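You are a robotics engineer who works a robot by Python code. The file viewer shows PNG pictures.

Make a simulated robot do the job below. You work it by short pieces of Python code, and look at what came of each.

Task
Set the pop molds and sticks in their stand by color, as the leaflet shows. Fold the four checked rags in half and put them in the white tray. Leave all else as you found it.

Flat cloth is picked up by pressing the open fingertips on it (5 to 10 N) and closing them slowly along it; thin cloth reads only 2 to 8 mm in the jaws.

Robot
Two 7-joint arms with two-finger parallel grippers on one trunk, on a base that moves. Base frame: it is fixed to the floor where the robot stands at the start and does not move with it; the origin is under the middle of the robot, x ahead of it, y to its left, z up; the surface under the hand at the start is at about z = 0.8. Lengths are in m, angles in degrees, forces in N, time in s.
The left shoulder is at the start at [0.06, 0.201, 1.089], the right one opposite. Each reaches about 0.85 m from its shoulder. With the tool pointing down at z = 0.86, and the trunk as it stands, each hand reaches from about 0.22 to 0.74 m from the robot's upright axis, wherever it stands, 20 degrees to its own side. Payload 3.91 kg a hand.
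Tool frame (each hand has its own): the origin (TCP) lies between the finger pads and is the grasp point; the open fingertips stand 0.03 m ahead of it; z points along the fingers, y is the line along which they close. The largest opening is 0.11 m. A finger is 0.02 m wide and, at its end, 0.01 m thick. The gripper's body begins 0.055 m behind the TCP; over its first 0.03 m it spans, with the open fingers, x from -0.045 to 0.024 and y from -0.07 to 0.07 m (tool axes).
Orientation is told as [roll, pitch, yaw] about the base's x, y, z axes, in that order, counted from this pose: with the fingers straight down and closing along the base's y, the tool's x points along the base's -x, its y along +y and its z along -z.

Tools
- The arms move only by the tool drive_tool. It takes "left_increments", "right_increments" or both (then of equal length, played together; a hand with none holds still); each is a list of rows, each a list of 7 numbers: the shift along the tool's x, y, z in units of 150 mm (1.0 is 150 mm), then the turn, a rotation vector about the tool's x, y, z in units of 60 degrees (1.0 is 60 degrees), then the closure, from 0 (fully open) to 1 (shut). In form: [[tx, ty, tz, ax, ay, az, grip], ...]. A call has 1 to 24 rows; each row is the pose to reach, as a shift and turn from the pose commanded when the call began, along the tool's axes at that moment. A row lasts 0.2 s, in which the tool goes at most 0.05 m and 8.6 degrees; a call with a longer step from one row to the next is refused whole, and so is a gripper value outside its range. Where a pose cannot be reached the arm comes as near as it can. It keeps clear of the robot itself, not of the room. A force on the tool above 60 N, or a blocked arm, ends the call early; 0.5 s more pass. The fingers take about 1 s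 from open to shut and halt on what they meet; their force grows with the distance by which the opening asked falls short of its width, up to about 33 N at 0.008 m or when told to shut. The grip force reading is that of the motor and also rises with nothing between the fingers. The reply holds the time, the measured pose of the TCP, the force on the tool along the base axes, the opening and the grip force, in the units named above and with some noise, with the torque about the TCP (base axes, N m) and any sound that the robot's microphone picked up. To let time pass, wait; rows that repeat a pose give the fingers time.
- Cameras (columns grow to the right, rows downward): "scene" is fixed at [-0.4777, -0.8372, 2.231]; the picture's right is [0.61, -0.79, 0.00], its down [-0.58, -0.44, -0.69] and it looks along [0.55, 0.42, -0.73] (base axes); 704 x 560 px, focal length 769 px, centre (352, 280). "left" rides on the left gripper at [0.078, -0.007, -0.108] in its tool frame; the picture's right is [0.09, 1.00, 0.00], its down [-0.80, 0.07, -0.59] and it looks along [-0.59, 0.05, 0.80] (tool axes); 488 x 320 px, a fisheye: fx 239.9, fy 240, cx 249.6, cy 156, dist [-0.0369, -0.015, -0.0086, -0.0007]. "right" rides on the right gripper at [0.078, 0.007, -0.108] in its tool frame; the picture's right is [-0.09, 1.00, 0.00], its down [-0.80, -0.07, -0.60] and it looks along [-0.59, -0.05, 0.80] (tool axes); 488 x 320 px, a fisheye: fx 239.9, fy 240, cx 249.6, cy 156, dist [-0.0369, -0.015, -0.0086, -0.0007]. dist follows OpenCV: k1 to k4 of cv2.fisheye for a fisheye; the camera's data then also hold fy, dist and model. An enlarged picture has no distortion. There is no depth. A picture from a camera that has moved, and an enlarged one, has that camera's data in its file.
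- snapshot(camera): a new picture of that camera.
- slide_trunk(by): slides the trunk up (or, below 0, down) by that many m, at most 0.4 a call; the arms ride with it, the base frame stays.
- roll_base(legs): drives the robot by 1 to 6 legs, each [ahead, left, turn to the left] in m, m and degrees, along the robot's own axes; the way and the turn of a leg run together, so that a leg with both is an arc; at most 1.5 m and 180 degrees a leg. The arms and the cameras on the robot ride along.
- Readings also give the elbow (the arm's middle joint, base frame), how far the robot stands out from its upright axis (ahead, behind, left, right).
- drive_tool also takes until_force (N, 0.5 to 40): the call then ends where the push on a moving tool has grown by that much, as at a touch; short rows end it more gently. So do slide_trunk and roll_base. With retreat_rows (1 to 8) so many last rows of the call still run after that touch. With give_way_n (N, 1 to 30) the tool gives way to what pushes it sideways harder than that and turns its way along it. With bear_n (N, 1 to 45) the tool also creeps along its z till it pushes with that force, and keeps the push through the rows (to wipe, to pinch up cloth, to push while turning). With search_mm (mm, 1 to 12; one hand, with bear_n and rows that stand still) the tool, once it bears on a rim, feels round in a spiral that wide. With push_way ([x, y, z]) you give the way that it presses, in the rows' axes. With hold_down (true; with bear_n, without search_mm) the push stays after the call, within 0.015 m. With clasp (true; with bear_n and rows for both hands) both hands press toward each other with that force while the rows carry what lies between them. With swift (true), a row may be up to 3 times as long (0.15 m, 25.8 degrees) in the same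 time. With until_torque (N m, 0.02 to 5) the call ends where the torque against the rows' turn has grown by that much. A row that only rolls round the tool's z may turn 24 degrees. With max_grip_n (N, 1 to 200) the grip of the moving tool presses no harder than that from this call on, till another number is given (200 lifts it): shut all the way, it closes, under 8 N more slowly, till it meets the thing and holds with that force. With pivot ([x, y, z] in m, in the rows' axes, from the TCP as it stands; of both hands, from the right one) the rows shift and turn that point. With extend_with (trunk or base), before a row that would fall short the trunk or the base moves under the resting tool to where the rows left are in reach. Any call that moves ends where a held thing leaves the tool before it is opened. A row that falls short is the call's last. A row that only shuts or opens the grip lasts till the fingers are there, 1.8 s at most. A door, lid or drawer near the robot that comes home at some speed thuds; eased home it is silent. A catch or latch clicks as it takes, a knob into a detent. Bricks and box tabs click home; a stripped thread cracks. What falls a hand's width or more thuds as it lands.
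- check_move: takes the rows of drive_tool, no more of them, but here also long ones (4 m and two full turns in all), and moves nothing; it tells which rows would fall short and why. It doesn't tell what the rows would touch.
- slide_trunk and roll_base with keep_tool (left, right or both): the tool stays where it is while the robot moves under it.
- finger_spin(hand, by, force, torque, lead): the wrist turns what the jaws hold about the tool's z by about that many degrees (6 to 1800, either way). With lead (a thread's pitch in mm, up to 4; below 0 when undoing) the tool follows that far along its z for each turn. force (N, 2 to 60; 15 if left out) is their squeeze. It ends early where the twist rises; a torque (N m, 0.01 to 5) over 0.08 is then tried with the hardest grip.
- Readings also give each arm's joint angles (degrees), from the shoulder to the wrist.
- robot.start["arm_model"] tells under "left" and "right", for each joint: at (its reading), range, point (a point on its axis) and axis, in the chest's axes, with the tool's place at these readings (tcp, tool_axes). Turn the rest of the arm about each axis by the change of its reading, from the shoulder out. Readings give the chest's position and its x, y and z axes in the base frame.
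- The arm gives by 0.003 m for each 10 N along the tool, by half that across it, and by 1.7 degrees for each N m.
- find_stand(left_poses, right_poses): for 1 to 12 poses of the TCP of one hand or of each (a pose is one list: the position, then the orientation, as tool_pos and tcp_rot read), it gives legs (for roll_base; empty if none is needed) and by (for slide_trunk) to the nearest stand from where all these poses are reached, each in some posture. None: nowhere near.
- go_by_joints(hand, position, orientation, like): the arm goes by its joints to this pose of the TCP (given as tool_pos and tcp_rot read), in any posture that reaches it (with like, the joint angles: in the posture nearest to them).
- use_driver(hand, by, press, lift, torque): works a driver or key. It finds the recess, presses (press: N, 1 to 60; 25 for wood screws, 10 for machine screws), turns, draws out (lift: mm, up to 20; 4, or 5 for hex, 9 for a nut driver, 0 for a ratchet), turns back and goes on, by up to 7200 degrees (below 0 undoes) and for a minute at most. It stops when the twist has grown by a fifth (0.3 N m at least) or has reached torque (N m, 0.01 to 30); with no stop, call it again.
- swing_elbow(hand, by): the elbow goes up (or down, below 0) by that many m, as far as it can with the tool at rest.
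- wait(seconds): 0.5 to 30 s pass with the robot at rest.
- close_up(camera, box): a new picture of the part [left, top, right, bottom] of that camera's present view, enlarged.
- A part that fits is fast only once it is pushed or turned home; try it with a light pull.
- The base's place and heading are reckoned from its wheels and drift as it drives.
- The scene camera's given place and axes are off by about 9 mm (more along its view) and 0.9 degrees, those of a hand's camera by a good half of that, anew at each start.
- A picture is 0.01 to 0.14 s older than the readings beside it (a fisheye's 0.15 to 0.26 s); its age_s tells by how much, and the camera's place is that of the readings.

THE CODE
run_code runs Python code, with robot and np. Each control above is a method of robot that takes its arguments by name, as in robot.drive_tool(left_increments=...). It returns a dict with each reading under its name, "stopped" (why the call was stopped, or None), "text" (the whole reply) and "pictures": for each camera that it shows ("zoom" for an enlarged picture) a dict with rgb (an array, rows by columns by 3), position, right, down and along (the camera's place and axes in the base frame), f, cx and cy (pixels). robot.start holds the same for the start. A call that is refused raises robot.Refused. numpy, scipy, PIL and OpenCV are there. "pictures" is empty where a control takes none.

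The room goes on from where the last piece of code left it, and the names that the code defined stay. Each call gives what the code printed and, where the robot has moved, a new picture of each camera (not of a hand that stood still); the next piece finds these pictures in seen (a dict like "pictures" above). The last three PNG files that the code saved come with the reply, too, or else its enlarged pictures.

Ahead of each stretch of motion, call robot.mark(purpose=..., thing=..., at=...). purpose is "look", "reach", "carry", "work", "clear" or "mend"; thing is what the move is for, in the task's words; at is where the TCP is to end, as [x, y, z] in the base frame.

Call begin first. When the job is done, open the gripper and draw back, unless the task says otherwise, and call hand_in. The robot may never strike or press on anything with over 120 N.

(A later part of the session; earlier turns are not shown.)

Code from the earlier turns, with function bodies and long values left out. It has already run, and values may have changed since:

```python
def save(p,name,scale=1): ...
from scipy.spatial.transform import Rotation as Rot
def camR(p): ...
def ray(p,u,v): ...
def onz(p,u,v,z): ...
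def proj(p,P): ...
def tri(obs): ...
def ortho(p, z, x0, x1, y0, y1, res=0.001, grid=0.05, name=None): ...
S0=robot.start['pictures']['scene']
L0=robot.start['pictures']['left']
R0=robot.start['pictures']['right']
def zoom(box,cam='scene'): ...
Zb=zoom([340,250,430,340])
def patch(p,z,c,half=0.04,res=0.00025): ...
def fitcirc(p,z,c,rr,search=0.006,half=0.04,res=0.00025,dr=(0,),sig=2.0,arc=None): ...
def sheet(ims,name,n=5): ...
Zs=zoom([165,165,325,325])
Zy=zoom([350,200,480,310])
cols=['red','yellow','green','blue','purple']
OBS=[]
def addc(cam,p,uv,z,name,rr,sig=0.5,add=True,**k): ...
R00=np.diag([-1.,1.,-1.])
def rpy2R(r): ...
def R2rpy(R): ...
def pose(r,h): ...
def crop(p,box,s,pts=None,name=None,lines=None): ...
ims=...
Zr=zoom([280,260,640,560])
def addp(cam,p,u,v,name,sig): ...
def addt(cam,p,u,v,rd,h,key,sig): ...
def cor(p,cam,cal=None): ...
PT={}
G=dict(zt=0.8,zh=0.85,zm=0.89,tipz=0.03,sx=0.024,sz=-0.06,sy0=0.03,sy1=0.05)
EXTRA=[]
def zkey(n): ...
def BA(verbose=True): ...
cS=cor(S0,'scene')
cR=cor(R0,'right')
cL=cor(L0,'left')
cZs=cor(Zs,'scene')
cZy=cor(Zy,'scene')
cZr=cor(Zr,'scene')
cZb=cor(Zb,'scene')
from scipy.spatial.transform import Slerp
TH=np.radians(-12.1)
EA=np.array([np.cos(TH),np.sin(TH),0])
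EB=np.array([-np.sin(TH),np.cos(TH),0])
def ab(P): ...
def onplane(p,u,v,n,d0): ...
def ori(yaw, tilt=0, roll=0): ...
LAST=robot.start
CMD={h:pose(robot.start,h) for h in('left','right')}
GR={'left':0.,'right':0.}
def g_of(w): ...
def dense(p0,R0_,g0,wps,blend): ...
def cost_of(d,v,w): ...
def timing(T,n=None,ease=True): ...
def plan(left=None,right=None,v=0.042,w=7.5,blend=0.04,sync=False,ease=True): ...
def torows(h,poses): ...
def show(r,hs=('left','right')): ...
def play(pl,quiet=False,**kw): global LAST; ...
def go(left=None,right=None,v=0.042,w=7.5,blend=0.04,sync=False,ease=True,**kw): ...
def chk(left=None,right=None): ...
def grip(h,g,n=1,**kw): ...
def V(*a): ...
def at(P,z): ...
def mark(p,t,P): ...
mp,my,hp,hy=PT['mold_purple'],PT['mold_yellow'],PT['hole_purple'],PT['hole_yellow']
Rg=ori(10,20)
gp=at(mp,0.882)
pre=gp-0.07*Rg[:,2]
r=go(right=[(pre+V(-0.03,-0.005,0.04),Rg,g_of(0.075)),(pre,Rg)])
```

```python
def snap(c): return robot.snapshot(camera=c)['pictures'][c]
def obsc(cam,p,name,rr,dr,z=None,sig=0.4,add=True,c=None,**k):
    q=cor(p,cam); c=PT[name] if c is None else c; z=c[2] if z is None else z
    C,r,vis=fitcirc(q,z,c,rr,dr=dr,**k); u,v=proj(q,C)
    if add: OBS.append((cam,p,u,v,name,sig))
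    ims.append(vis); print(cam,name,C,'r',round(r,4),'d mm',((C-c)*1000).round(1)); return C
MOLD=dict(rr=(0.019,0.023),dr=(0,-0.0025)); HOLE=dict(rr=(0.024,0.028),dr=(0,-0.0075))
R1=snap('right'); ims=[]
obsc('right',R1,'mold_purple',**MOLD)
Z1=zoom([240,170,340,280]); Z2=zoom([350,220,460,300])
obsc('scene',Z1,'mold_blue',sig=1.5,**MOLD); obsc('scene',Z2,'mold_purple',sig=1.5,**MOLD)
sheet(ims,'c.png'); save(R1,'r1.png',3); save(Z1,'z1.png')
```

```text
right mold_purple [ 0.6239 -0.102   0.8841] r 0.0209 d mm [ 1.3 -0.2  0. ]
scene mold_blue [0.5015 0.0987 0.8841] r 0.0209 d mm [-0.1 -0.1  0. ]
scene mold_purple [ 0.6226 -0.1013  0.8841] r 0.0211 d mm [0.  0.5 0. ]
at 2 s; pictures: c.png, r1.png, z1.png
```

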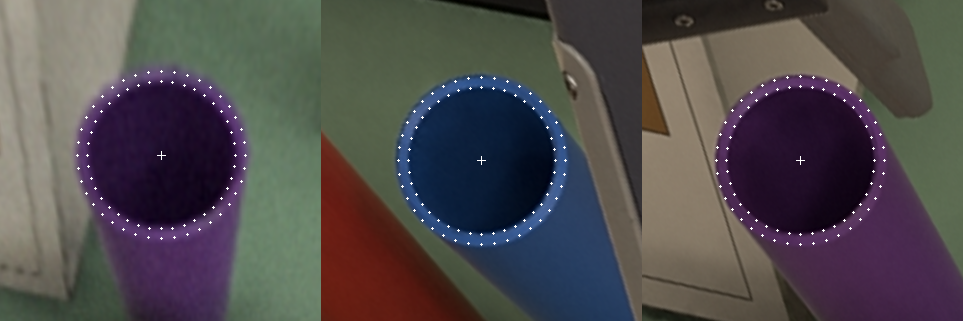

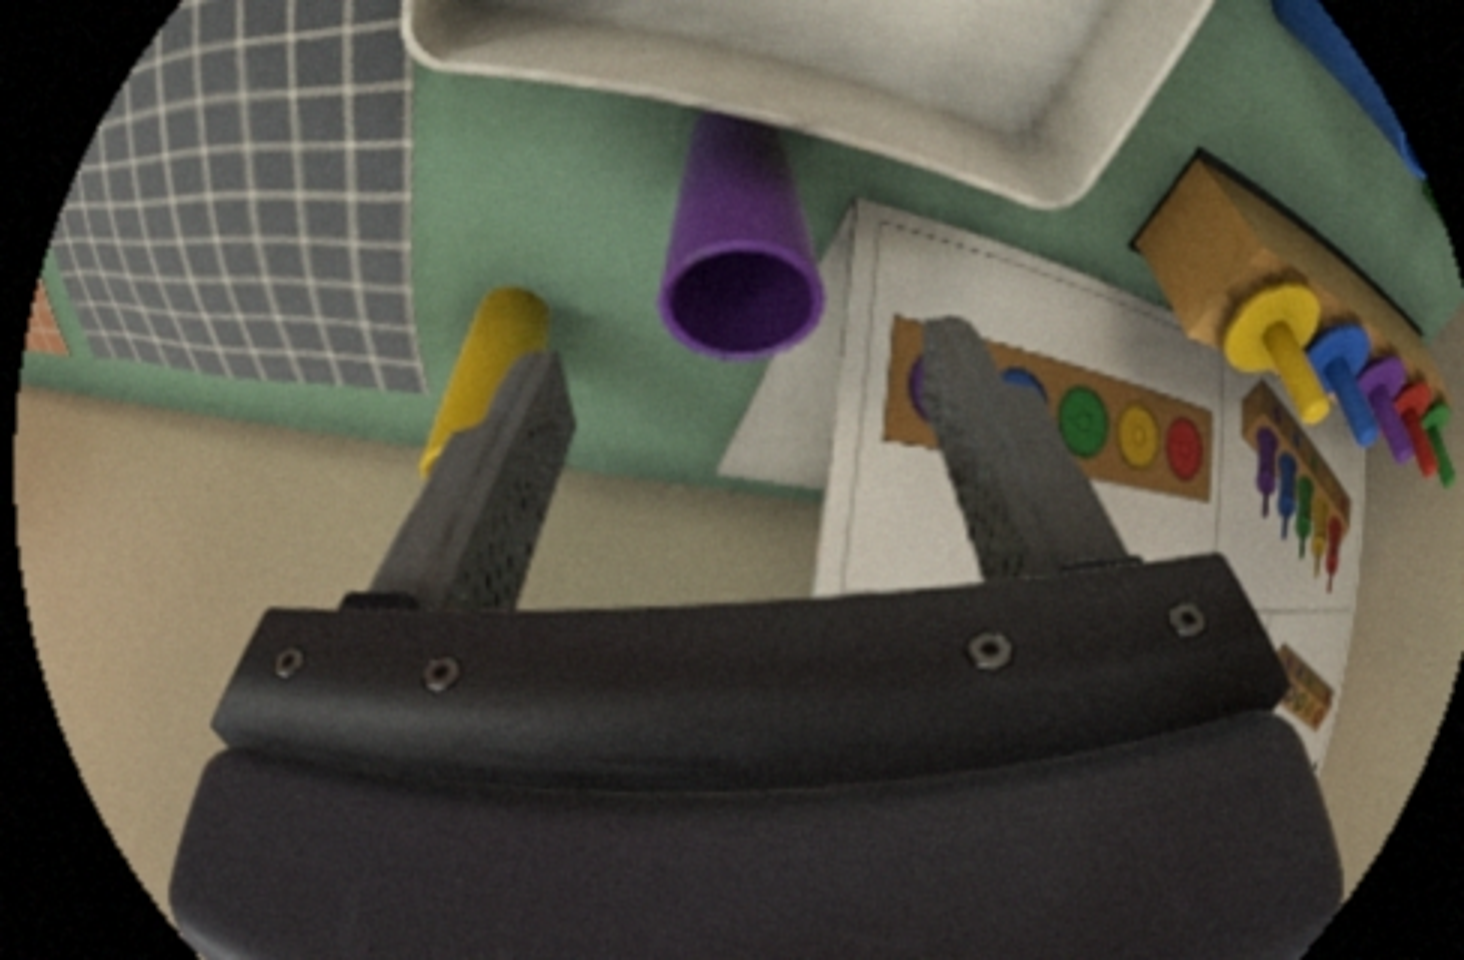

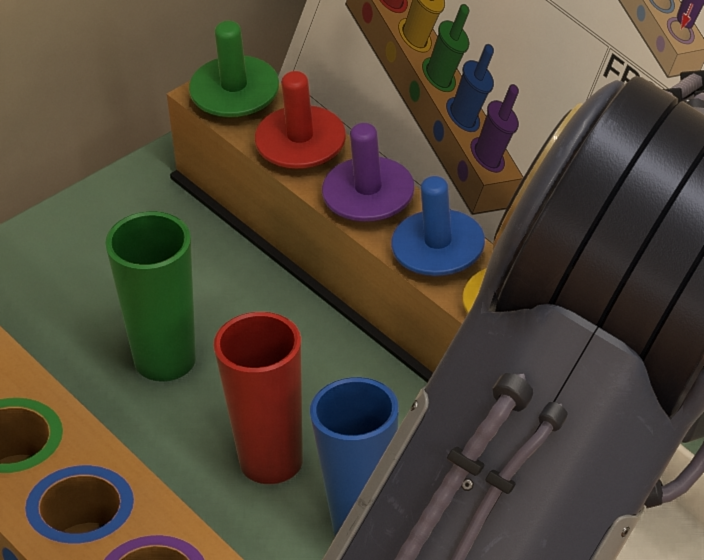

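```python
addp('right',R1,426/3,393/3,'rag_g_fl',0.7); addp('right',R1,82/3,357/3,'rag_g_fr',0.9)
for n,uv in dict(green=(228,26),red=(295,77),purple=(364,129),blue=(434,182)).items(): addp('scene',Z1,*uv,'top_'+n,2)
for n,uv in dict(green=(1448,481),red=(1430,470),purple=(1404,455),blue=(1367,437),yellow=(1318,412)).items():
    if n!='yellow': addp('right',R1,uv[0]/3,uv[1]/3,'top_'+n,0.8)
for n,b in dict(green=(1419,602),red=(1391,606),purple=(1358,609),blue=(1318,612)).items(): addp('right',R0,b[0]/3,b[1]/3,'top_'+n,1.0)
BA()
mp,my,hp,hy=PT['mold_purple'],PT['mold_yellow'],PT['hole_purple'],PT['hole_yellow']
gp=at(mp,G['zm']-0.002)
r=go(right=[(gp,Rg,g_of(0.062))],v=0.025)
r=grip('right',1.0,max_grip_n=12)
```

```text
scene [-1.7124 -1.6365  5.2457] [ 0.7877 -0.0932 -0.7221]
left [-0.2967  2.0208 -1.5527] [ 0.3539 -0.01   -0.1306]
right [ 2.784  -0.3613  9.9711] [ 0.3984  0.4443 -0.1598]
{'zt': np.float64(0.8001), 'zh': np.float64(0.8412), 'zm': np.float64(0.8862), 'tipz': np.float64(0.0297), 'sx': np.float64(0.0254), 'sz': np.float64(-0.0644), 'sy0': np.float64(0.024), 'sy1': np.float64(0.0438)} cost 24.637849826331465
big: [('right', 'rag_g_fr', array([ 3.1, -1.1])), ('left', ('tip', -0.01, -0.0549), array([0.9, 1.9]))]
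hole_blue [0.4028 0.1945 0.8412] [1.2 0.9 1.5]
hole_green [0.4172 0.2547 0.8412] [1.2 0.9 1.5]
hole_purple [0.3885 0.1344 0.8412] [1.1 1.  1.5]
hole_red [0.4459 0.3751 0.8412] [1.5 1.  1.5]
hole_yellow [0.4315 0.3149 0.8412] [1.3 0.9 1.5]
mold_blue [0.5007 0.0975 0.8862] [1.7 1.4 1.9]
mold_green [0.5314 0.2588 0.8862] [2.  1.9 1.9]
mold_purple [ 0.6219 -0.1021  0.8862] [1.8 0.5 1.9]
mold_red [0.5081 0.1657 0.8862] [1.8 1.6 1.9]
mold_yellow [ 0.7089 -0.1913  0.8862] [2.3 1.1 1.9]
rag_b_fl [ 0.4318 -0.4593  0.8001] [1.6 1.7 2. ]
rag_b_fr [ 0.3808 -0.7009  0.7995] [2.  2.3 2.2]
rag_b_nl [ 0.1867 -0.4047  0.8001] [2.  1.9 2.3]
rag_b_nr [ 0.1386 -0.6495  0.8001] [2.1 2.1 2.3]
rag_g_fl [ 0.7672 -0.249   0.8003] [2.4 1.4 2. ]
rag_g_fr [ 0.7156 -0.4909  0.8032] [3.6 2.4 3.3]
rag_g_nl [ 0.5198 -0.1972  0.8005] [1.6 1.1 2.2]
rag_g_nr [ 0.4752 -0.4415  0.7993] [1.7 1.7 2.1]
rag_o_fl [ 0.7135 -0.524   0.8001] [3.1 2.3 2.3]
rag_o_nl [ 0.4711 -0.4611  0.8   ] [1.7 1.8 2. ]
rag_o_nr [ 0.4134 -0.7017  0.7995] [2.1 2.3 2.2]
rag_p_fl [ 0.4991 -0.1995  0.8002] [1.6 1.  2.2]
rag_p_fr [ 0.4345 -0.4404  0.8   ] [1.6 1.7 2. ]
rag_p_nl [ 0.2556 -0.1365  0.8001] [2.  2.1 2.3]
rag_p_nr [ 0.1946 -0.376   0.8001] [2.  1.9 2.3]
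top_blue [0.6351 0.1559 0.9045] [2.1 2.5 2.1]
top_green [0.6653 0.3201 0.9054] [2.7 3.  2.6]
top_purple [0.6445 0.2098 0.9052] [2.4 2.6 2.3]
top_red [0.6543 0.2643 0.9059] [2.5 2.8 2.4]
t 3.8 stopped None
  right [ 0.6217 -0.1025  0.8858] [-0.1, -19.8, 10.1] F [0.1, 0.1, 0.0] w 0.0638 gf 0.2 elb [0.338, -0.222, 1.281] q [-9.5, 56.4, -0.8, 79.8, -36.2, 31.2, 24.8]
  | right joints allow a turn about the tool's z of: [210.0, -210.0]
t 6.3 stopped None
  right [ 0.6205 -0.1023  0.8856] [0.1, -20.1, 10.1] F [0.0, 0.1, -0.2] w 0.0414 gf 9.9 elb [0.337, -0.222, 1.281] q [-9.5, 56.2, -0.9, 80.3, -36.2, 30.6, 24.9]
  | right joints allow a turn about the tool's z of: [210.0, -210.0]
at 6 s; pictures: scene, right
```

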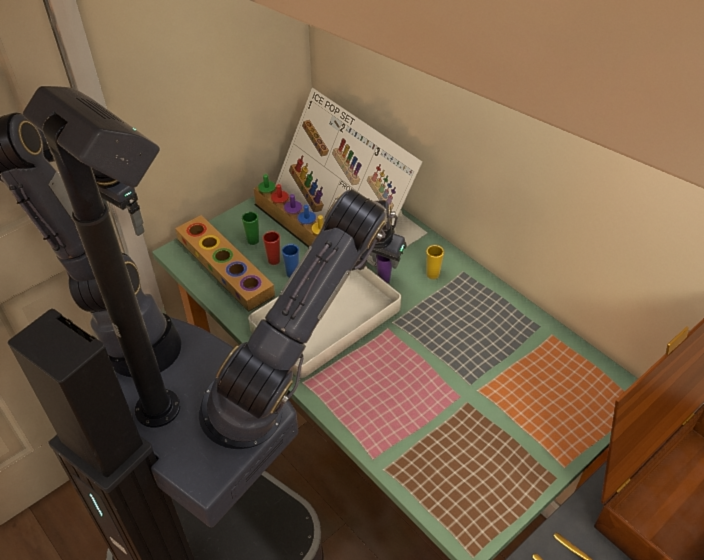

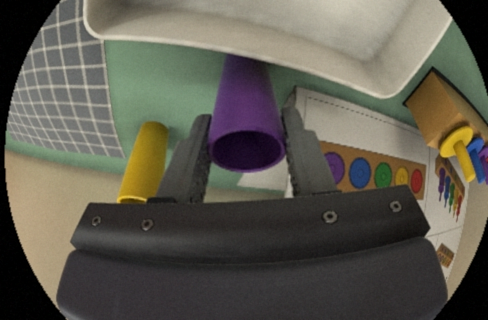

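```python
R2=snap('right'); ims=[]
Cm=obsc('right',R2,'mold_purple',add=False,**MOLD)
t,Q=pose(LAST,'right'); print('mold rim in tool',Q.T@(Cm-t))
Rp=ori(45,20); off=Rot.from_euler('z',35,degrees=True).apply(CMD['right'][0]-at(mp,0.8))
tgt=at(hp,G['zh']+0.012)+off
mark('carry','purple pop mold',at(hp,0.807)+off)
r=go(right=[(at(gp,0.985),None,None,0.045),(V(0.46,0.0,0.99),ori(33,20),None,0.08),(at(tgt,0.985),Rp,None,0.035),(tgt,Rp)])
R3=snap('right'); obsc('right',R3,'hole_blue',add=False,**HOLE); obsc('right',R3,'hole_purple',add=False,**HOLE)
def ring(C,r,n=40): a=np.linspace(0,2*np.pi,n); return np.array(C)+r*np.stack([np.cos(a),np.sin(a),0*a],-1)
q=cor(R3,'right'); t,Q=pose(LAST,'right'); b=t-off
crop(R3,(150,0,350,200),5,lines=[proj(q,ring(b,0.015)),proj(q,ring(b+V(0,0,.086),0.021)),proj(q,ring(hp,0.026))],name='r3.png'); sheet(ims,'c.png')
```

```text
right mold_purple [ 0.6198 -0.1025  0.8862] r 0.0204 d mm [-2.1 -0.4  0. ]
mold rim in tool [ 0.0005 -0.     -0.0008]
t 9.4 stopped None
  right [0.3877 0.1342 0.9393] [0.2, -19.9, 44.9] F [0.1, -0.3, -0.2] w 0.0414 gf 10.0 elb [0.254, -0.121, 1.354] q [-40.7, 49.2, 6.4, 104.2, -43.6, 27.3, 36.5]
  | right joints allow a turn about the tool's z of: [220.0, -230.0]
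right hole_blue [0.401  0.1958 0.8412] r 0.0247 d mm [-1.8  1.3  0. ]
right hole_purple [0.3887 0.1352 0.8412] r 0.0264 d mm [0.2 0.9 0. ]
at 9 s; pictures: scene, right, r3.png, c.png
```

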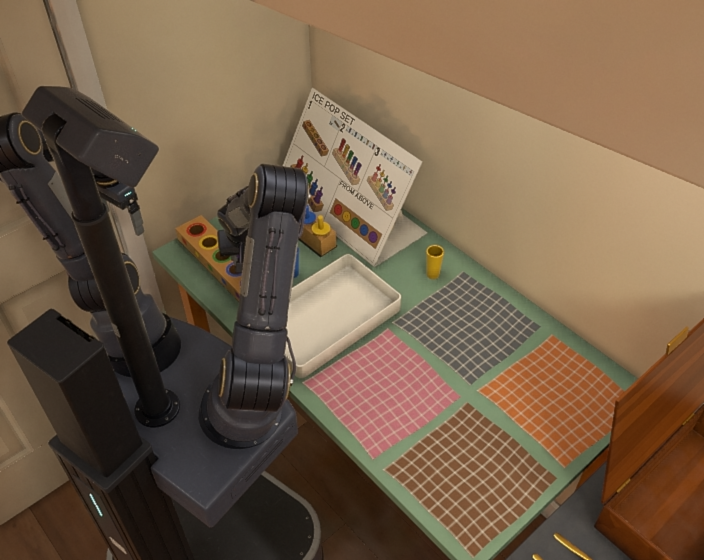

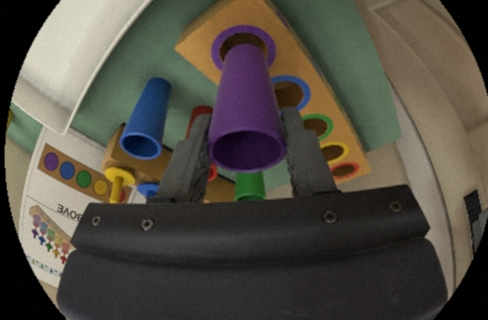

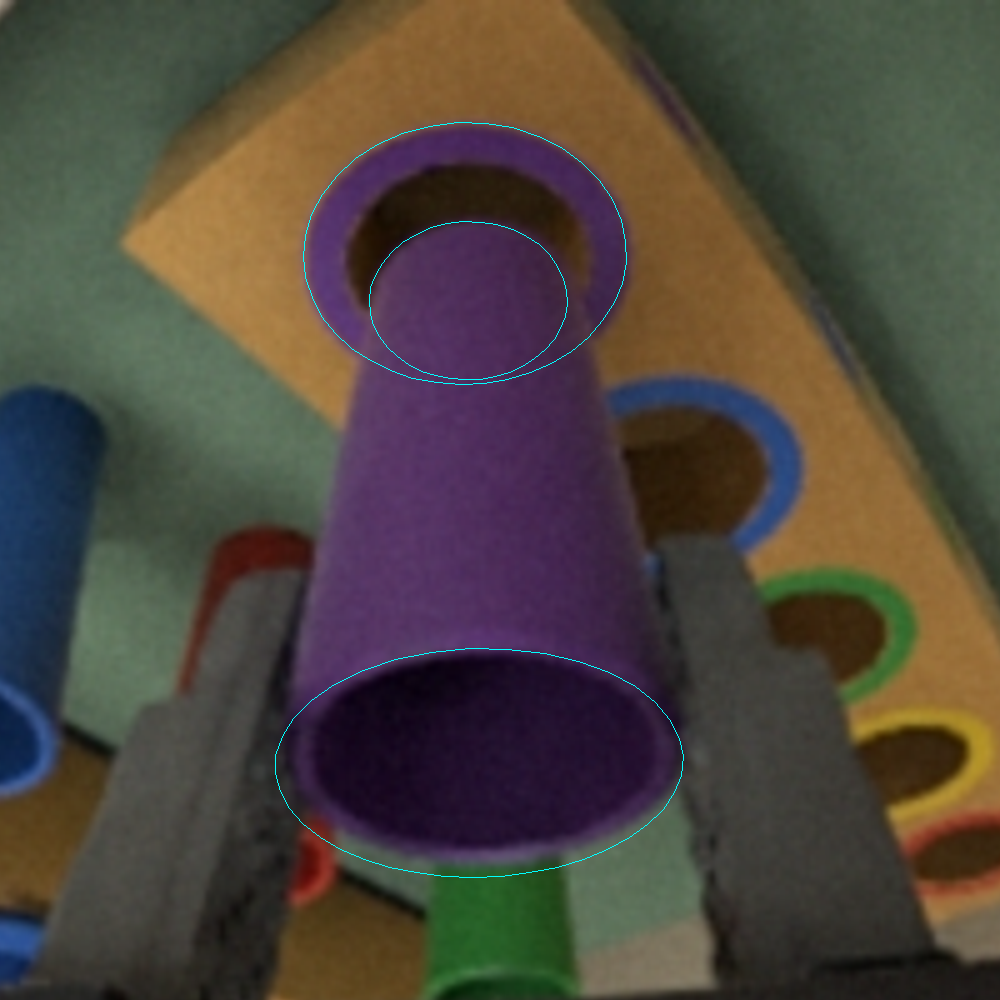

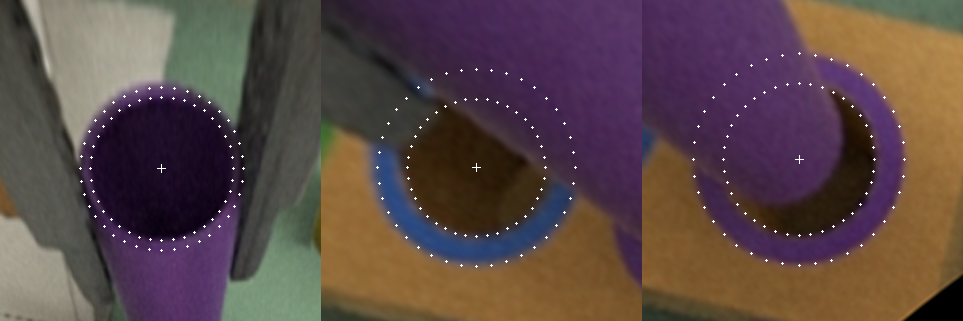

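```python
def lower(h,dz_fast,dz_slow,f=3,fast=0.005,slow=0.0015,dxy=(0,0),**kw):
    p,R=CMD[h]; n1=max(1,int(np.ceil(dz_fast/fast))); n2=int(np.ceil(dz_slow/slow))
    zs=list(np.linspace(0,dz_fast,n1+1)[1:])+list(dz_fast+np.linspace(0,dz_slow,n2+1)[1:])
    return play({h:[(p+V(dxy[0],dxy[1],-z),R,GR[h]) for z in zs]},until_force=f,**kw)
r=lower('right',0.037,0.017,dxy=(0.0003,0.0005))
print('bottom z',r['right_tool_pos'][2]-0.0856)
```

```text
t 13.0 stopped stopped in row 15 (right hand): the force on the tool changed by as much as was asked; the commanded pose now lies on the row's line, as far along as the tool got
  right [0.3882 0.135  0.8936] [0.0, -20.2, 45.0] F [-0.4, -0.9, 1.3] w 0.0414 gf 9.9 elb [0.263, -0.089, 1.335] q [-43.2, 55.2, 1.1, 104.7, -48.3, 19.7, 42.0]
  | right joints allow a turn about the tool's z of: [230.0, -230.0] | stopped in row 15 (right hand): the force on the tool changed by as much as was asked; the commanded pose now lies on the row's line, as far along as the tool got
bottom z 0.8079999999999999
at 13 s; pictures: scene, right
```

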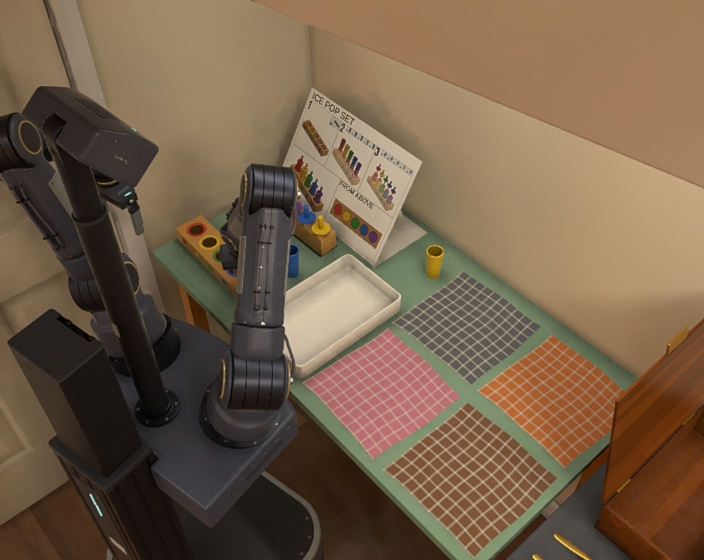

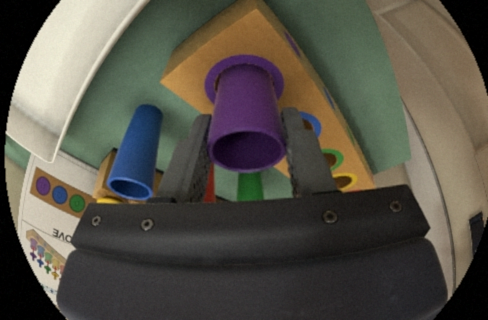

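```python
SEAT=0.008
p=CMD['right'][0]
mark('clear','purple pop mold',at(p,0.96))
grip('right',g_of(0.065),quiet=True)
Rg=ori(0,25); gp=at(my,G['zm']-0.003); pre=gp-0.065*Rg[:,2]
mark('reach','yellow pop mold',gp)
r=go(right=[(at(p,0.975),None,None,0.035),(pre+V(-0.04,0.01,0.04),Rg,g_of(0.075),0.05),(pre,Rg)])
R4=snap('right'); ims=[]
obsc('right',R4,'mold_yellow',**MOLD)
Z3=zoom([165,195,295,315])
PT['seat_purple']=at(hp,G['zm']+SEAT); obsc('scene',Z3,'seat_purple',add=False,**MOLD); obsc('scene',Z3,'hole_blue',add=False,**HOLE);obsc('scene',Z3,'hole_red',add=False,**HOLE)
sheet(ims,'c.png'); save(Z3,'z.png')
```

```text
t 17.1 stopped None
  right [ 0.6813 -0.1919  0.9418] [-0.3, -24.9, 0.3] F [-0.3, -0.1, -0.2] w 0.0752 gf 0.2 elb [0.33, -0.261, 1.283] q [-2.3, 53.2, 0.2, 69.4, -34.0, 36.6, 21.6]
  | right joints allow a turn about the tool's z of: [200.0, -210.0]
right mold_yellow [ 0.7079 -0.1913  0.8862] r 0.0199 d mm [-0.9  0.   0. ]
scene seat_purple [0.3868 0.1338 0.8942] r 0.0209 d mm [-1.7 -0.5  0. ]
scene hole_blue [0.4028 0.1946 0.8412] r 0.0264 d mm [0. 0. 0.]
scene hole_red [0.4459 0.3753 0.8412] r 0.0265 d mm [0.  0.2 0. ]
at 17 s; pictures: scene, right, c.png, z.png
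```

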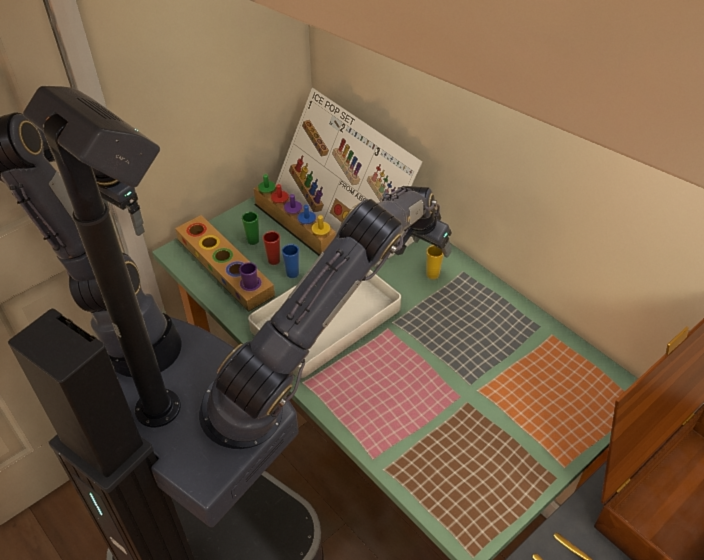

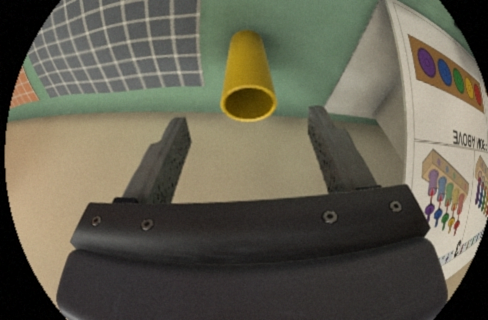

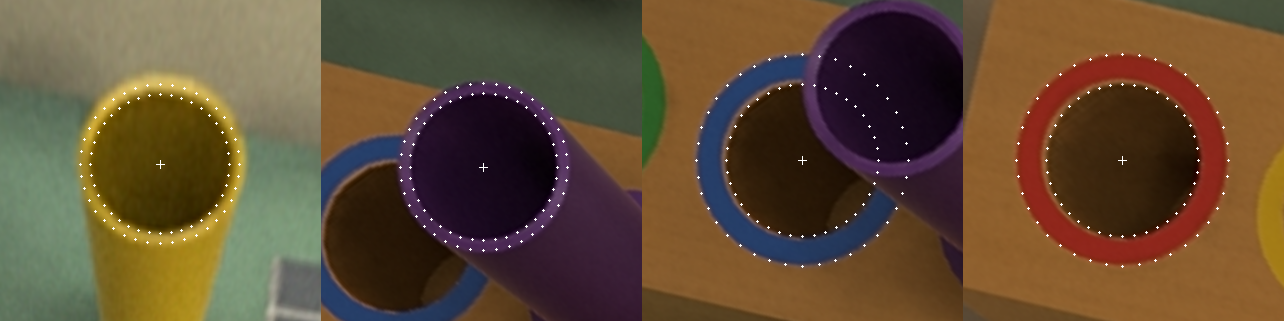

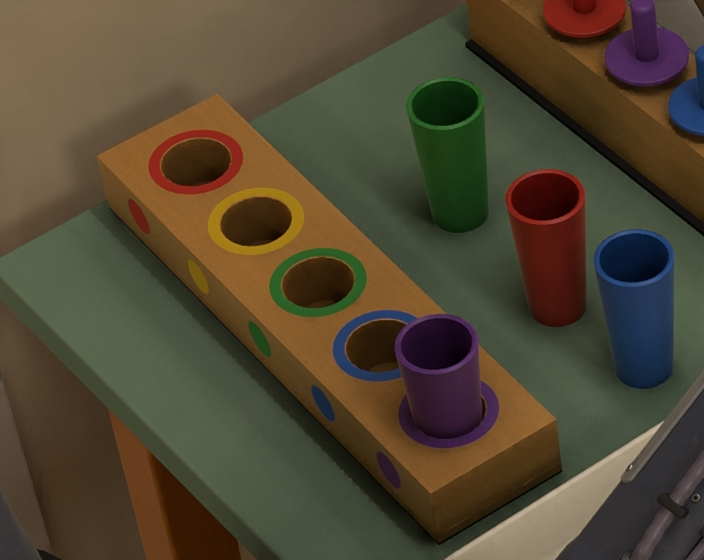

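```python
OBS.pop()
Z4=zoom([245,160,345,260]); Z5=zoom([240,240,410,385])
r=go(right=[(gp,Rg,g_of(0.062))],v=0.025,quiet=True)
r=grip('right',1.0,max_grip_n=12)
t,Q=pose(r,'right'); hgt=t[2]-0.8; print(hgt)
assert 0.038<r['right_gripper_width']<0.044
Rp=ori(54,25); off=V(0,0,hgt)
tgt=at(hy,G['zh']+0.012)+off
mark('carry','yellow pop mold',at(hy,0.808)+off)
r=go(right=[(at(gp,0.97)+V(-0.015,0,0),None,None,0.04),(V(0.52,-0.03,1.015),ori(22,25),None,0.12),(at(tgt,1.005),Rp,None,0.04),(tgt,Rp)])
def over(h,hole,hgt,name='ov.png'):
    P=snap(h); q=cor(P,h); t,Q=pose(LAST,h); b=t-V(0,0,hgt)
    crop(P,(150,0,350,200),4,lines=[proj(q,ring(b,0.015)),proj(q,ring(b+V(0,0,.086),0.021)),proj(q,ring(hole,0.0265))],name=name); return P
R5=over('right',hy,hgt); ims=[]; obsc('right',R5,'hole_yellow',add=False,**HOLE); save(Z4,'z4.png')
```

```text
t 21.0 stopped None
  right [ 0.7087 -0.1924  0.8837] [0.0, -24.8, 0.2] F [-0.3, -0.2, -0.3] w 0.0418 gf 9.6 elb [0.361, -0.254, 1.233] q [0.0, 63.0, 0.4, 60.7, -33.5, 34.8, 19.7]
  | right joints allow a turn about the tool's z of: [200.0, -200.0]
0.0837
t 25.2 stopped None
  right [0.4314 0.3146 0.9364] [-0.1, -24.7, 53.8] F [-0.4, -0.1, -0.5] w 0.0418 gf 10.0 elb [0.285, -0.019, 1.263] q [-45.8, 72.6, 14.7, 64.9, -40.3, 40.1, 23.4]
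  | right joints allow a turn about the tool's z of: [200.0, -200.0]
right hole_yellow [0.432  0.3159 0.8412] r 0.0267 d mm [0.5 1.  0. ]
at 25 s; pictures: scene, right, ov.png, z4.png
```

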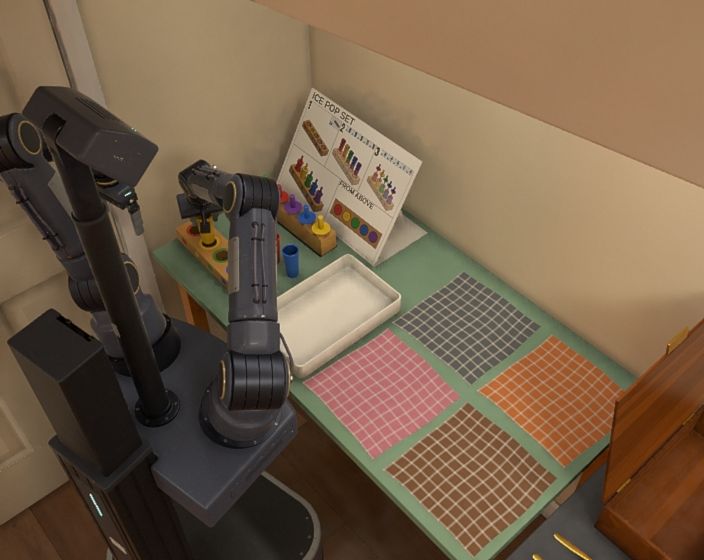

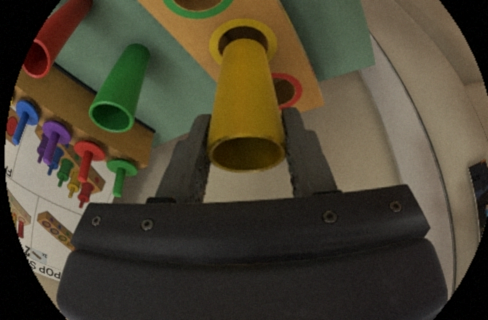

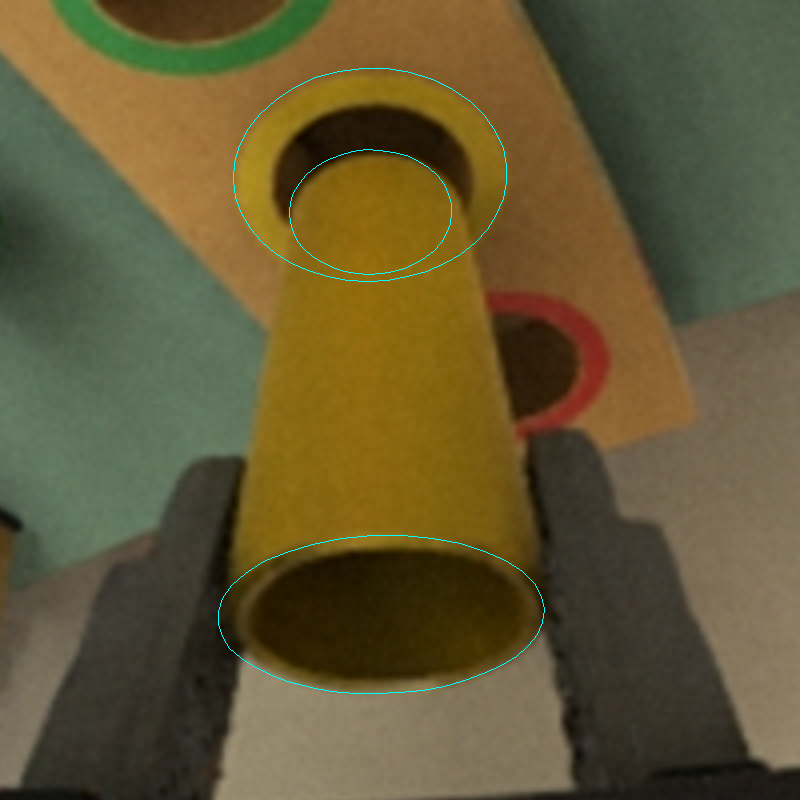

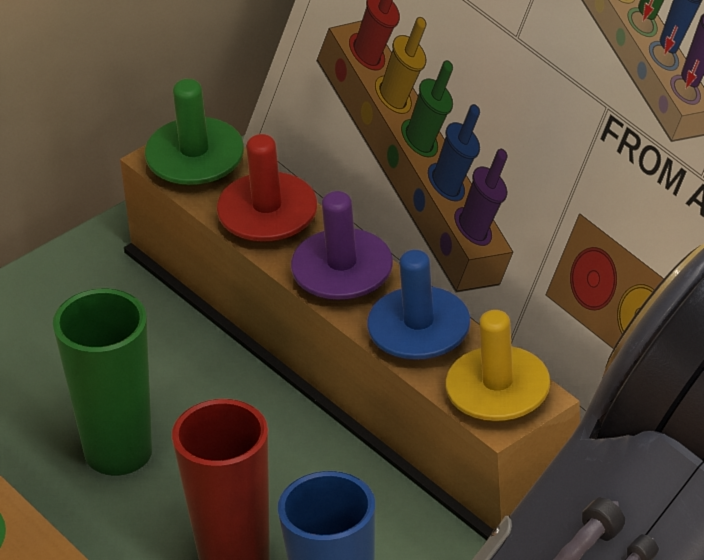

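```python
r=lower('right',0.038,0.012)
bz=r['right_tool_pos'][2]-hgt; print('bottom z',bz)
assert bz<0.811
p=CMD['right'][0]; park=V(0.36,-0.33,1.0)
mark('clear','yellow pop mold',park)
grip('right',g_of(0.065),quiet=True)
r=go(right=[(at(p,0.985)+V(-.01,-.015,0),None,None,0.04),(V(0.40,0.02,1.01),ori(25,12),None,0.1),(park,ori(0,0))])
```

```text
t 28.7 stopped stopped in row 15 (right hand): the force on the tool changed by as much as was asked; the commanded pose now lies on the row's line, as far along as the tool got
  right [0.4316 0.3154 0.8917] [-0.1, -24.7, 53.8] F [-0.3, -1.3, 0.5] w 0.0418 gf 9.5 elb [0.289, -0.006, 1.242] q [-45.8, 76.9, 12.4, 64.8, -41.4, 35.3, 24.8]
  | right joints allow a turn about the tool's z of: [200.0, -210.0] | stopped in row 15 (right hand): the force on the tool changed by as much as was asked; the commanded pose now lies on the row's line, as far along as the tool got
bottom z 0.808
t 33.7 stopped None
  right [ 0.3616 -0.3328  0.9977] [0.1, -0.1, 0.3] F [0.2, -0.3, -0.3] w 0.065 gf 0.0 elb [0.118, -0.321, 1.4] q [6.2, 9.9, -10.7, 115.6, -22.4, 50.8, -3.2]
  | right joints allow a turn about the tool's z of: [180.0, -170.0]
at 34 s; pictures: scene, right
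```

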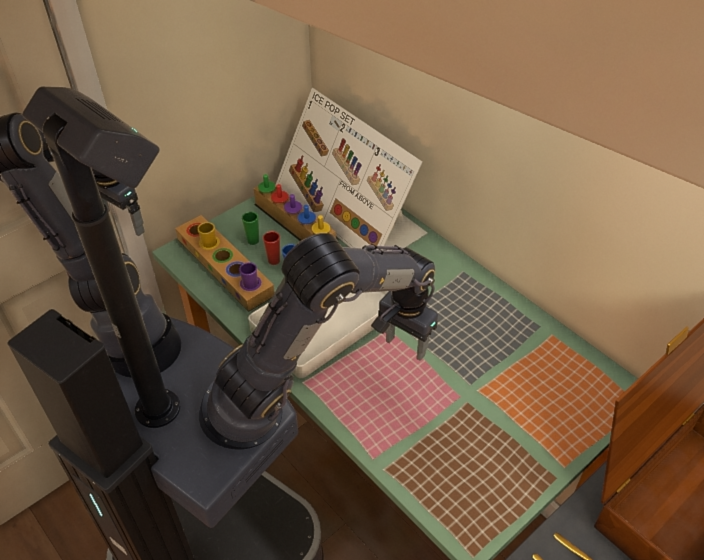

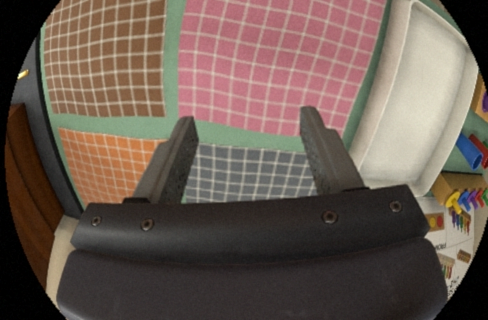

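```python
R6=snap('right')
Rg=ori(45,10); mg=PT['mold_green']; gp=at(mg,G['zm']-0.002); pre=gp-0.07*Rg[:,2]
chk(left=[(V(0.32,0.35,1.022),ori(5,0)),(pre+V(-0.02,0.01,0.045),Rg),(pre,Rg),(gp,Rg),(at(PT['hole_red'],1.0),Rg),(at(PT['hole_red'],.89),Rg)])
mark('reach','green pop mold',gp)
r=go(left=[(V(0.32,0.35,1.022),ori(5,0),0.1),(pre+V(-0.02,0.01,0.045),Rg,g_of(0.075)),(pre,Rg)])
L1=snap('left'); ims=[]
MOLD=dict(rr=(0.0205,0.0218),dr=(0,-0.003))
obsc('left',L1,'mold_green',**MOLD); obsc('left',L1,'mold_red',**MOLD); obsc('left',L1,'mold_blue',add=False,**MOLD)
sheet(ims,'c.png'); save(L1,'l1.png',3)
```

```text
every row is in reach
t 37.1 stopped None
  left [0.5218 0.2499 0.9531] [0.1, -10.1, 44.7] F [-0.2, -0.3, 0.1] w 0.0749 gf 0.0 elb [0.258, 0.294, 1.347] q [-0.3, 35.8, -0.2, 94.8, -37.5, 48.1, 68.9]
  | left joints allow a turn about the tool's z of: [260.0, -170.0]
left mold_green [0.5322 0.26   0.8862] r 0.0209 d mm [0.8 1.2 0. ]
left mold_red [0.5092 0.1692 0.8862] r 0.0207 d mm [1.1 3.5 0. ]
left mold_blue [0.5067 0.1035 0.8862] r 0.0205 d mm [6. 6. 0.]
at 37 s; pictures: scene, left, c.png, l1.png
```

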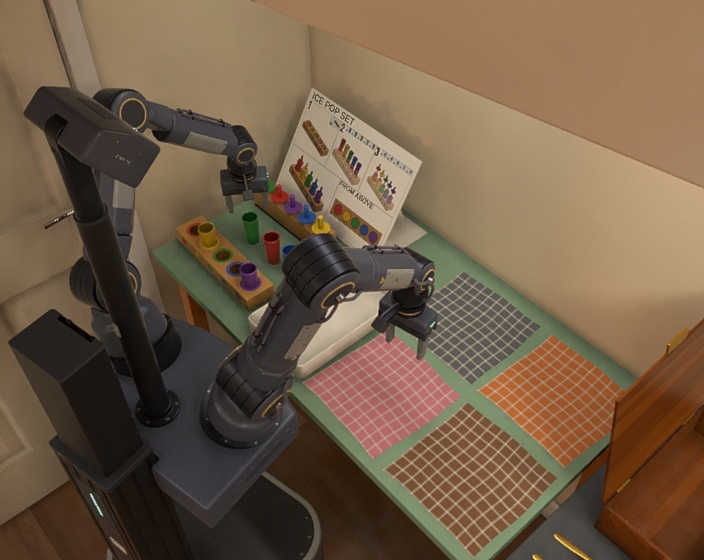

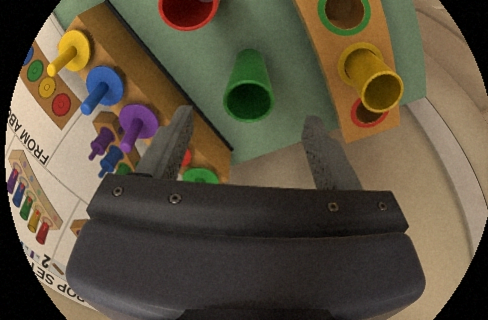

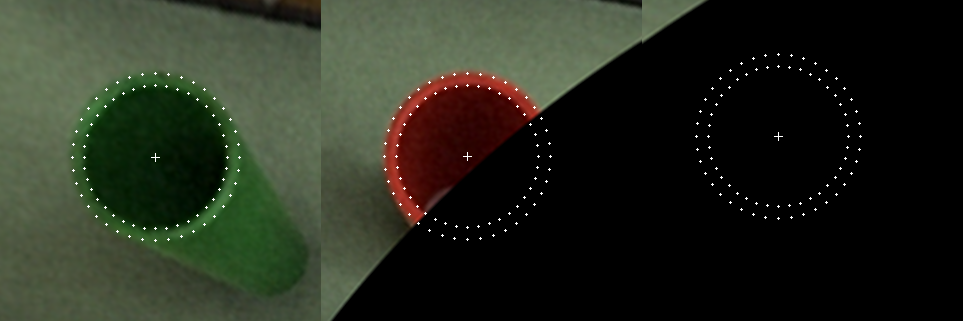

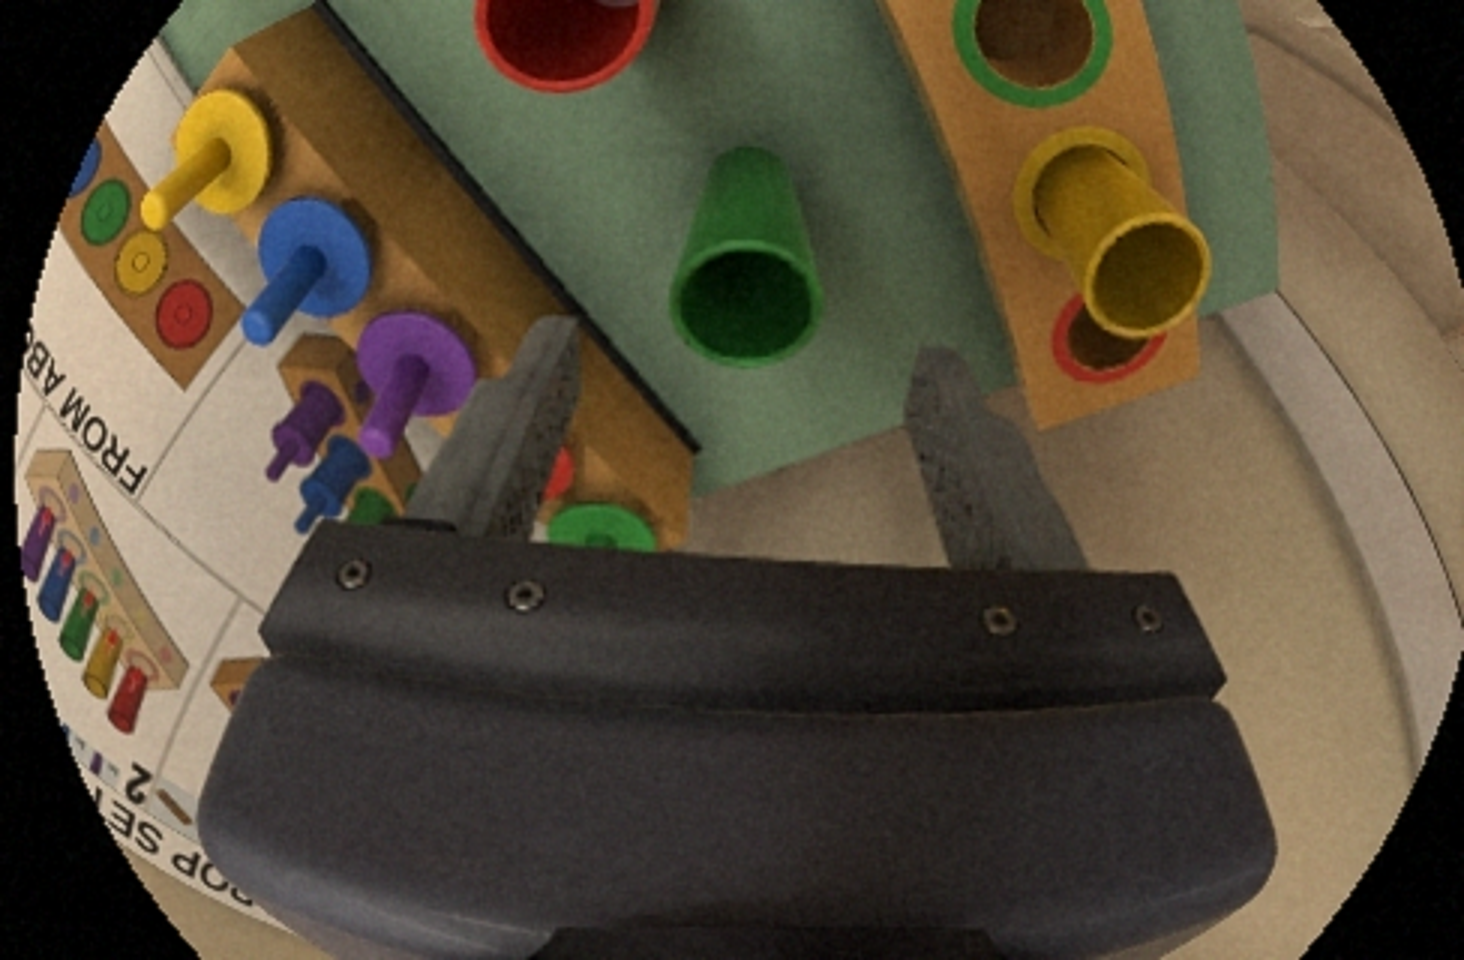

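```python
ims=[]
obsc('left',L1,'hole_green',sig=0.6,**HOLE)
cZ4=cor(Z4,'scene')
for n,uv in dict(green=(194,149),red=(266,204),purple=(341,262),blue=(418,320),yellow=(497,381)).items():
    PT['disc_'+n]=onz(cZ4,*uv,0.868); obsc('scene',Z4,'disc_'+n,(0.021,0.026),(0,),sig=2,arc=(110,330))
for n in ('yellow','blue','purple'): obsc('left',L1,'disc_'+n,(0.021,0.026),(0,),sig=0.6)
for n,uv in dict(yellow=(154,211),blue=(258,331),purple=(375,444)).items(): addp('left',L1,uv[0]/3,uv[1]/3,'top_'+n,0.8)
for n,uv in dict(yellow=(495,315),blue=(415,256),purple=(337,197),red=(261,140),green=(188,85)).items(): addp('scene',Z4,*uv,'top_'+n,2)
addp('right',R1,1318/3,412/3,'top_yellow',0.8)
for n in ('green','red','purple','blue'): obsc('right',R5,'disc_'+n,(0.021,0.026),(0,),sig=0.9)
obsc('right',R1,'disc_yellow',(0.021,0.026),(0,),sig=0.9)
obsc('right',R5,'mold_green',**MOLD); obsc('right',R3,'mold_blue',**MOLD)
Z6=zoom([165,195,295,315]); PT['seat_yellow']=at(hy,G['zm']+SEAT)
obsc('scene',Z6,'seat_yellow',sig=1.5,**MOLD); obsc('left',L1,'seat_yellow',**MOLD)
sheet(ims,'c.png',6)
def zkey(n): return {'rag':'zt','hole':'zh','mold':'zm','disc':'zd','top':'zs'}.get(n.split('_')[0])
G.update(zd=0.868,zs=0.905)
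EXTRA.append(lambda cal,g,P:[(P['seat_yellow'][2]-g['zm']-0.008)/0.0007]+[x for c in cols for x in (P['top_'+c][:2]-P['disc_'+c][:2])/0.0015])
BA()
```

```text
left hole_green [0.4183 0.2561 0.8412] r 0.0263 d mm [1.1 1.4 0. ]
scene disc_green [0.6632 0.3181 0.868 ] r 0.0239 d mm [ 0.2 -0.1  0. ]
scene disc_red [0.6528 0.2633 0.868 ] r 0.0239 d mm [-0.2 -0.7  0. ]
scene disc_purple [0.6424 0.2082 0.868 ] r 0.0241 d mm [-0.  -0.4  0. ]
scene disc_blue [0.6323 0.1534 0.868 ] r 0.0239 d mm [-0.3 -0.5  0. ]
scene disc_yellow [0.6222 0.0985 0.868 ] r 0.0239 d mm [ 0.2 -0.3  0. ]
left disc_yellow [0.6215 0.1016 0.868 ] r 0.0235 d mm [-0.6  2.8  0. ]
left disc_blue [0.6321 0.1559 0.868 ] r 0.0235 d mm [-0.5  2.   0. ]
left disc_purple [0.6428 0.21   0.868 ] r 0.0236 d mm [0.4 1.4 0. ]
right disc_green [0.6605 0.3193 0.868 ] r 0.0238 d mm [-2.6  1.   0. ]
right disc_red [0.6499 0.2649 0.868 ] r 0.0241 d mm [-3.1  0.9  0. ]
right disc_purple [0.6406 0.2105 0.868 ] r 0.0244 d mm [-1.8  1.9  0. ]
right disc_blue [0.6295 0.1577 0.868 ] r 0.0234 d mm [-3.1  3.8  0. ]
right disc_yellow [0.623  0.0989 0.868 ] r 0.0245 d mm [1.  0.1 0. ]
right mold_green [0.5299 0.2607 0.8862] r 0.0209 d mm [-1.5  1.8  0. ]
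right mold_blue [0.4994 0.0994 0.8862] r 0.0209 d mm [-1.3  1.9  0. ]
scene seat_yellow [0.4297 0.3142 0.8942] r 0.0213 d mm [-1.8 -0.7  0. ]
left seat_yellow [0.4325 0.3147 0.8942] r 0.021 d mm [ 1.  -0.2  0. ]
scene [-1.1404 -2.2461  3.8184] [ 0.8084 -0.0692 -0.7682]
left [-0.8662  2.5575 -2.3694] [ 0.2201 -0.2122 -0.0437]
right [3.2325 0.0093 9.6245] [ 0.2924  0.5399 -0.1783]
{'zt': np.float64(0.8004), 'zh': np.float64(0.8409), 'zm': np.float64(0.8842), 'tipz': np.float64(0.0294), 'sx': np.float64(0.0236), 'sz': np.float64(-0.0635), 'sy0': np.float64(0.0249), 'sy1': np.float64(0.0454), 'zd': np.float64(0.866), 'zs': np.float64(0.9051)} cost 31.817456972456256
big: [('right', 'rag_g_fr', array([ 3.1, -1.1]))]
disc_blue [0.6343 0.1555 0.8659] [0.9 0.7 1.1]
disc_green [0.6652 0.3203 0.8659] [1.3 1.1 1.1]
disc_purple [0.6447 0.2102 0.866 ] [1.  0.7 1.1]
disc_red [0.6547 0.2653 0.8659] [1.3 1.  1.1]
disc_yellow [0.624  0.1005 0.866 ] [0.9 0.7 1.1]
hole_blue [0.403  0.1953 0.8409] [0.5 0.6 1. ]
hole_green [0.4173 0.2555 0.8409] [0.5 0.6 1. ]
hole_purple [0.3886 0.135  0.8409] [0.6 0.8 1. ]
hole_red [0.446  0.3759 0.8409] [0.7 0.7 1. ]
hole_yellow [0.4316 0.3157 0.8409] [0.6 0.6 1. ]
mold_blue [0.5023 0.0996 0.8842] [0.8 0.6 1. ]
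mold_green [0.5329 0.261  0.8842] [0.6 0.5 1. ]
mold_purple [ 0.6235 -0.1016  0.8842] [0.8 0.4 1. ]
mold_red [0.5099 0.1685 0.8842] [0.5 0.5 1. ]
mold_yellow [ 0.7104 -0.1905  0.8842] [1.3 1.1 1. ]
rag_b_fl [ 0.4311 -0.4595  0.8004] [1.4 1.5 1.8]
rag_b_fr [ 0.3799 -0.7013  0.7999] [1.7 1.9 2. ]
rag_b_nl [ 0.186  -0.4047  0.8004] [1.9 1.7 2.2]
rag_b_nr [ 0.1378 -0.6497  0.8004] [1.9 1.8 2.2]
rag_g_fl [ 0.7665 -0.2492  0.8004] [2.2 1.2 1.9]
rag_g_fr [ 0.7148 -0.4913  0.8034] [3.4 2.1 3.2]
rag_g_nl [ 0.5192 -0.1974  0.8008] [1.5 0.9 2. ]
rag_g_nr [ 0.4745 -0.4417  0.7996] [1.5 1.5 1.9]
rag_o_fl [ 0.7126 -0.5244  0.8004] [2.8 2.  2.2]
rag_o_nl [ 0.4704 -0.4613  0.8002] [1.4 1.5 1.9]
rag_o_nr [ 0.4125 -0.7021  0.7998] [1.7 1.9 2. ]
rag_p_fl [ 0.4985 -0.1996  0.8004] [1.4 0.9 2. ]
rag_p_fr [ 0.4338 -0.4406  0.8003] [1.4 1.4 1.8]
rag_p_nl [ 0.2551 -0.1364  0.8004] [1.9 2.  2.2]
rag_p_nr [ 0.1939 -0.376   0.8004] [1.9 1.7 2.2]
seat_yellow [0.4314 0.3166 0.8921] [0.5 0.8 1.1]
top_blue [0.6346 0.1557 0.9051] [0.9 0.7 1. ]
top_green [0.6656 0.3205 0.9051] [1.2 1.1 1. ]
top_purple [0.6447 0.2102 0.9051] [1.  0.8 1. ]
top_red [0.6552 0.2655 0.9051] [1.1 1.  1. ]
top_yellow [0.6238 0.1008 0.9051] [0.9 0.8 1. ]
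at 37 s; pictures: c.png
```

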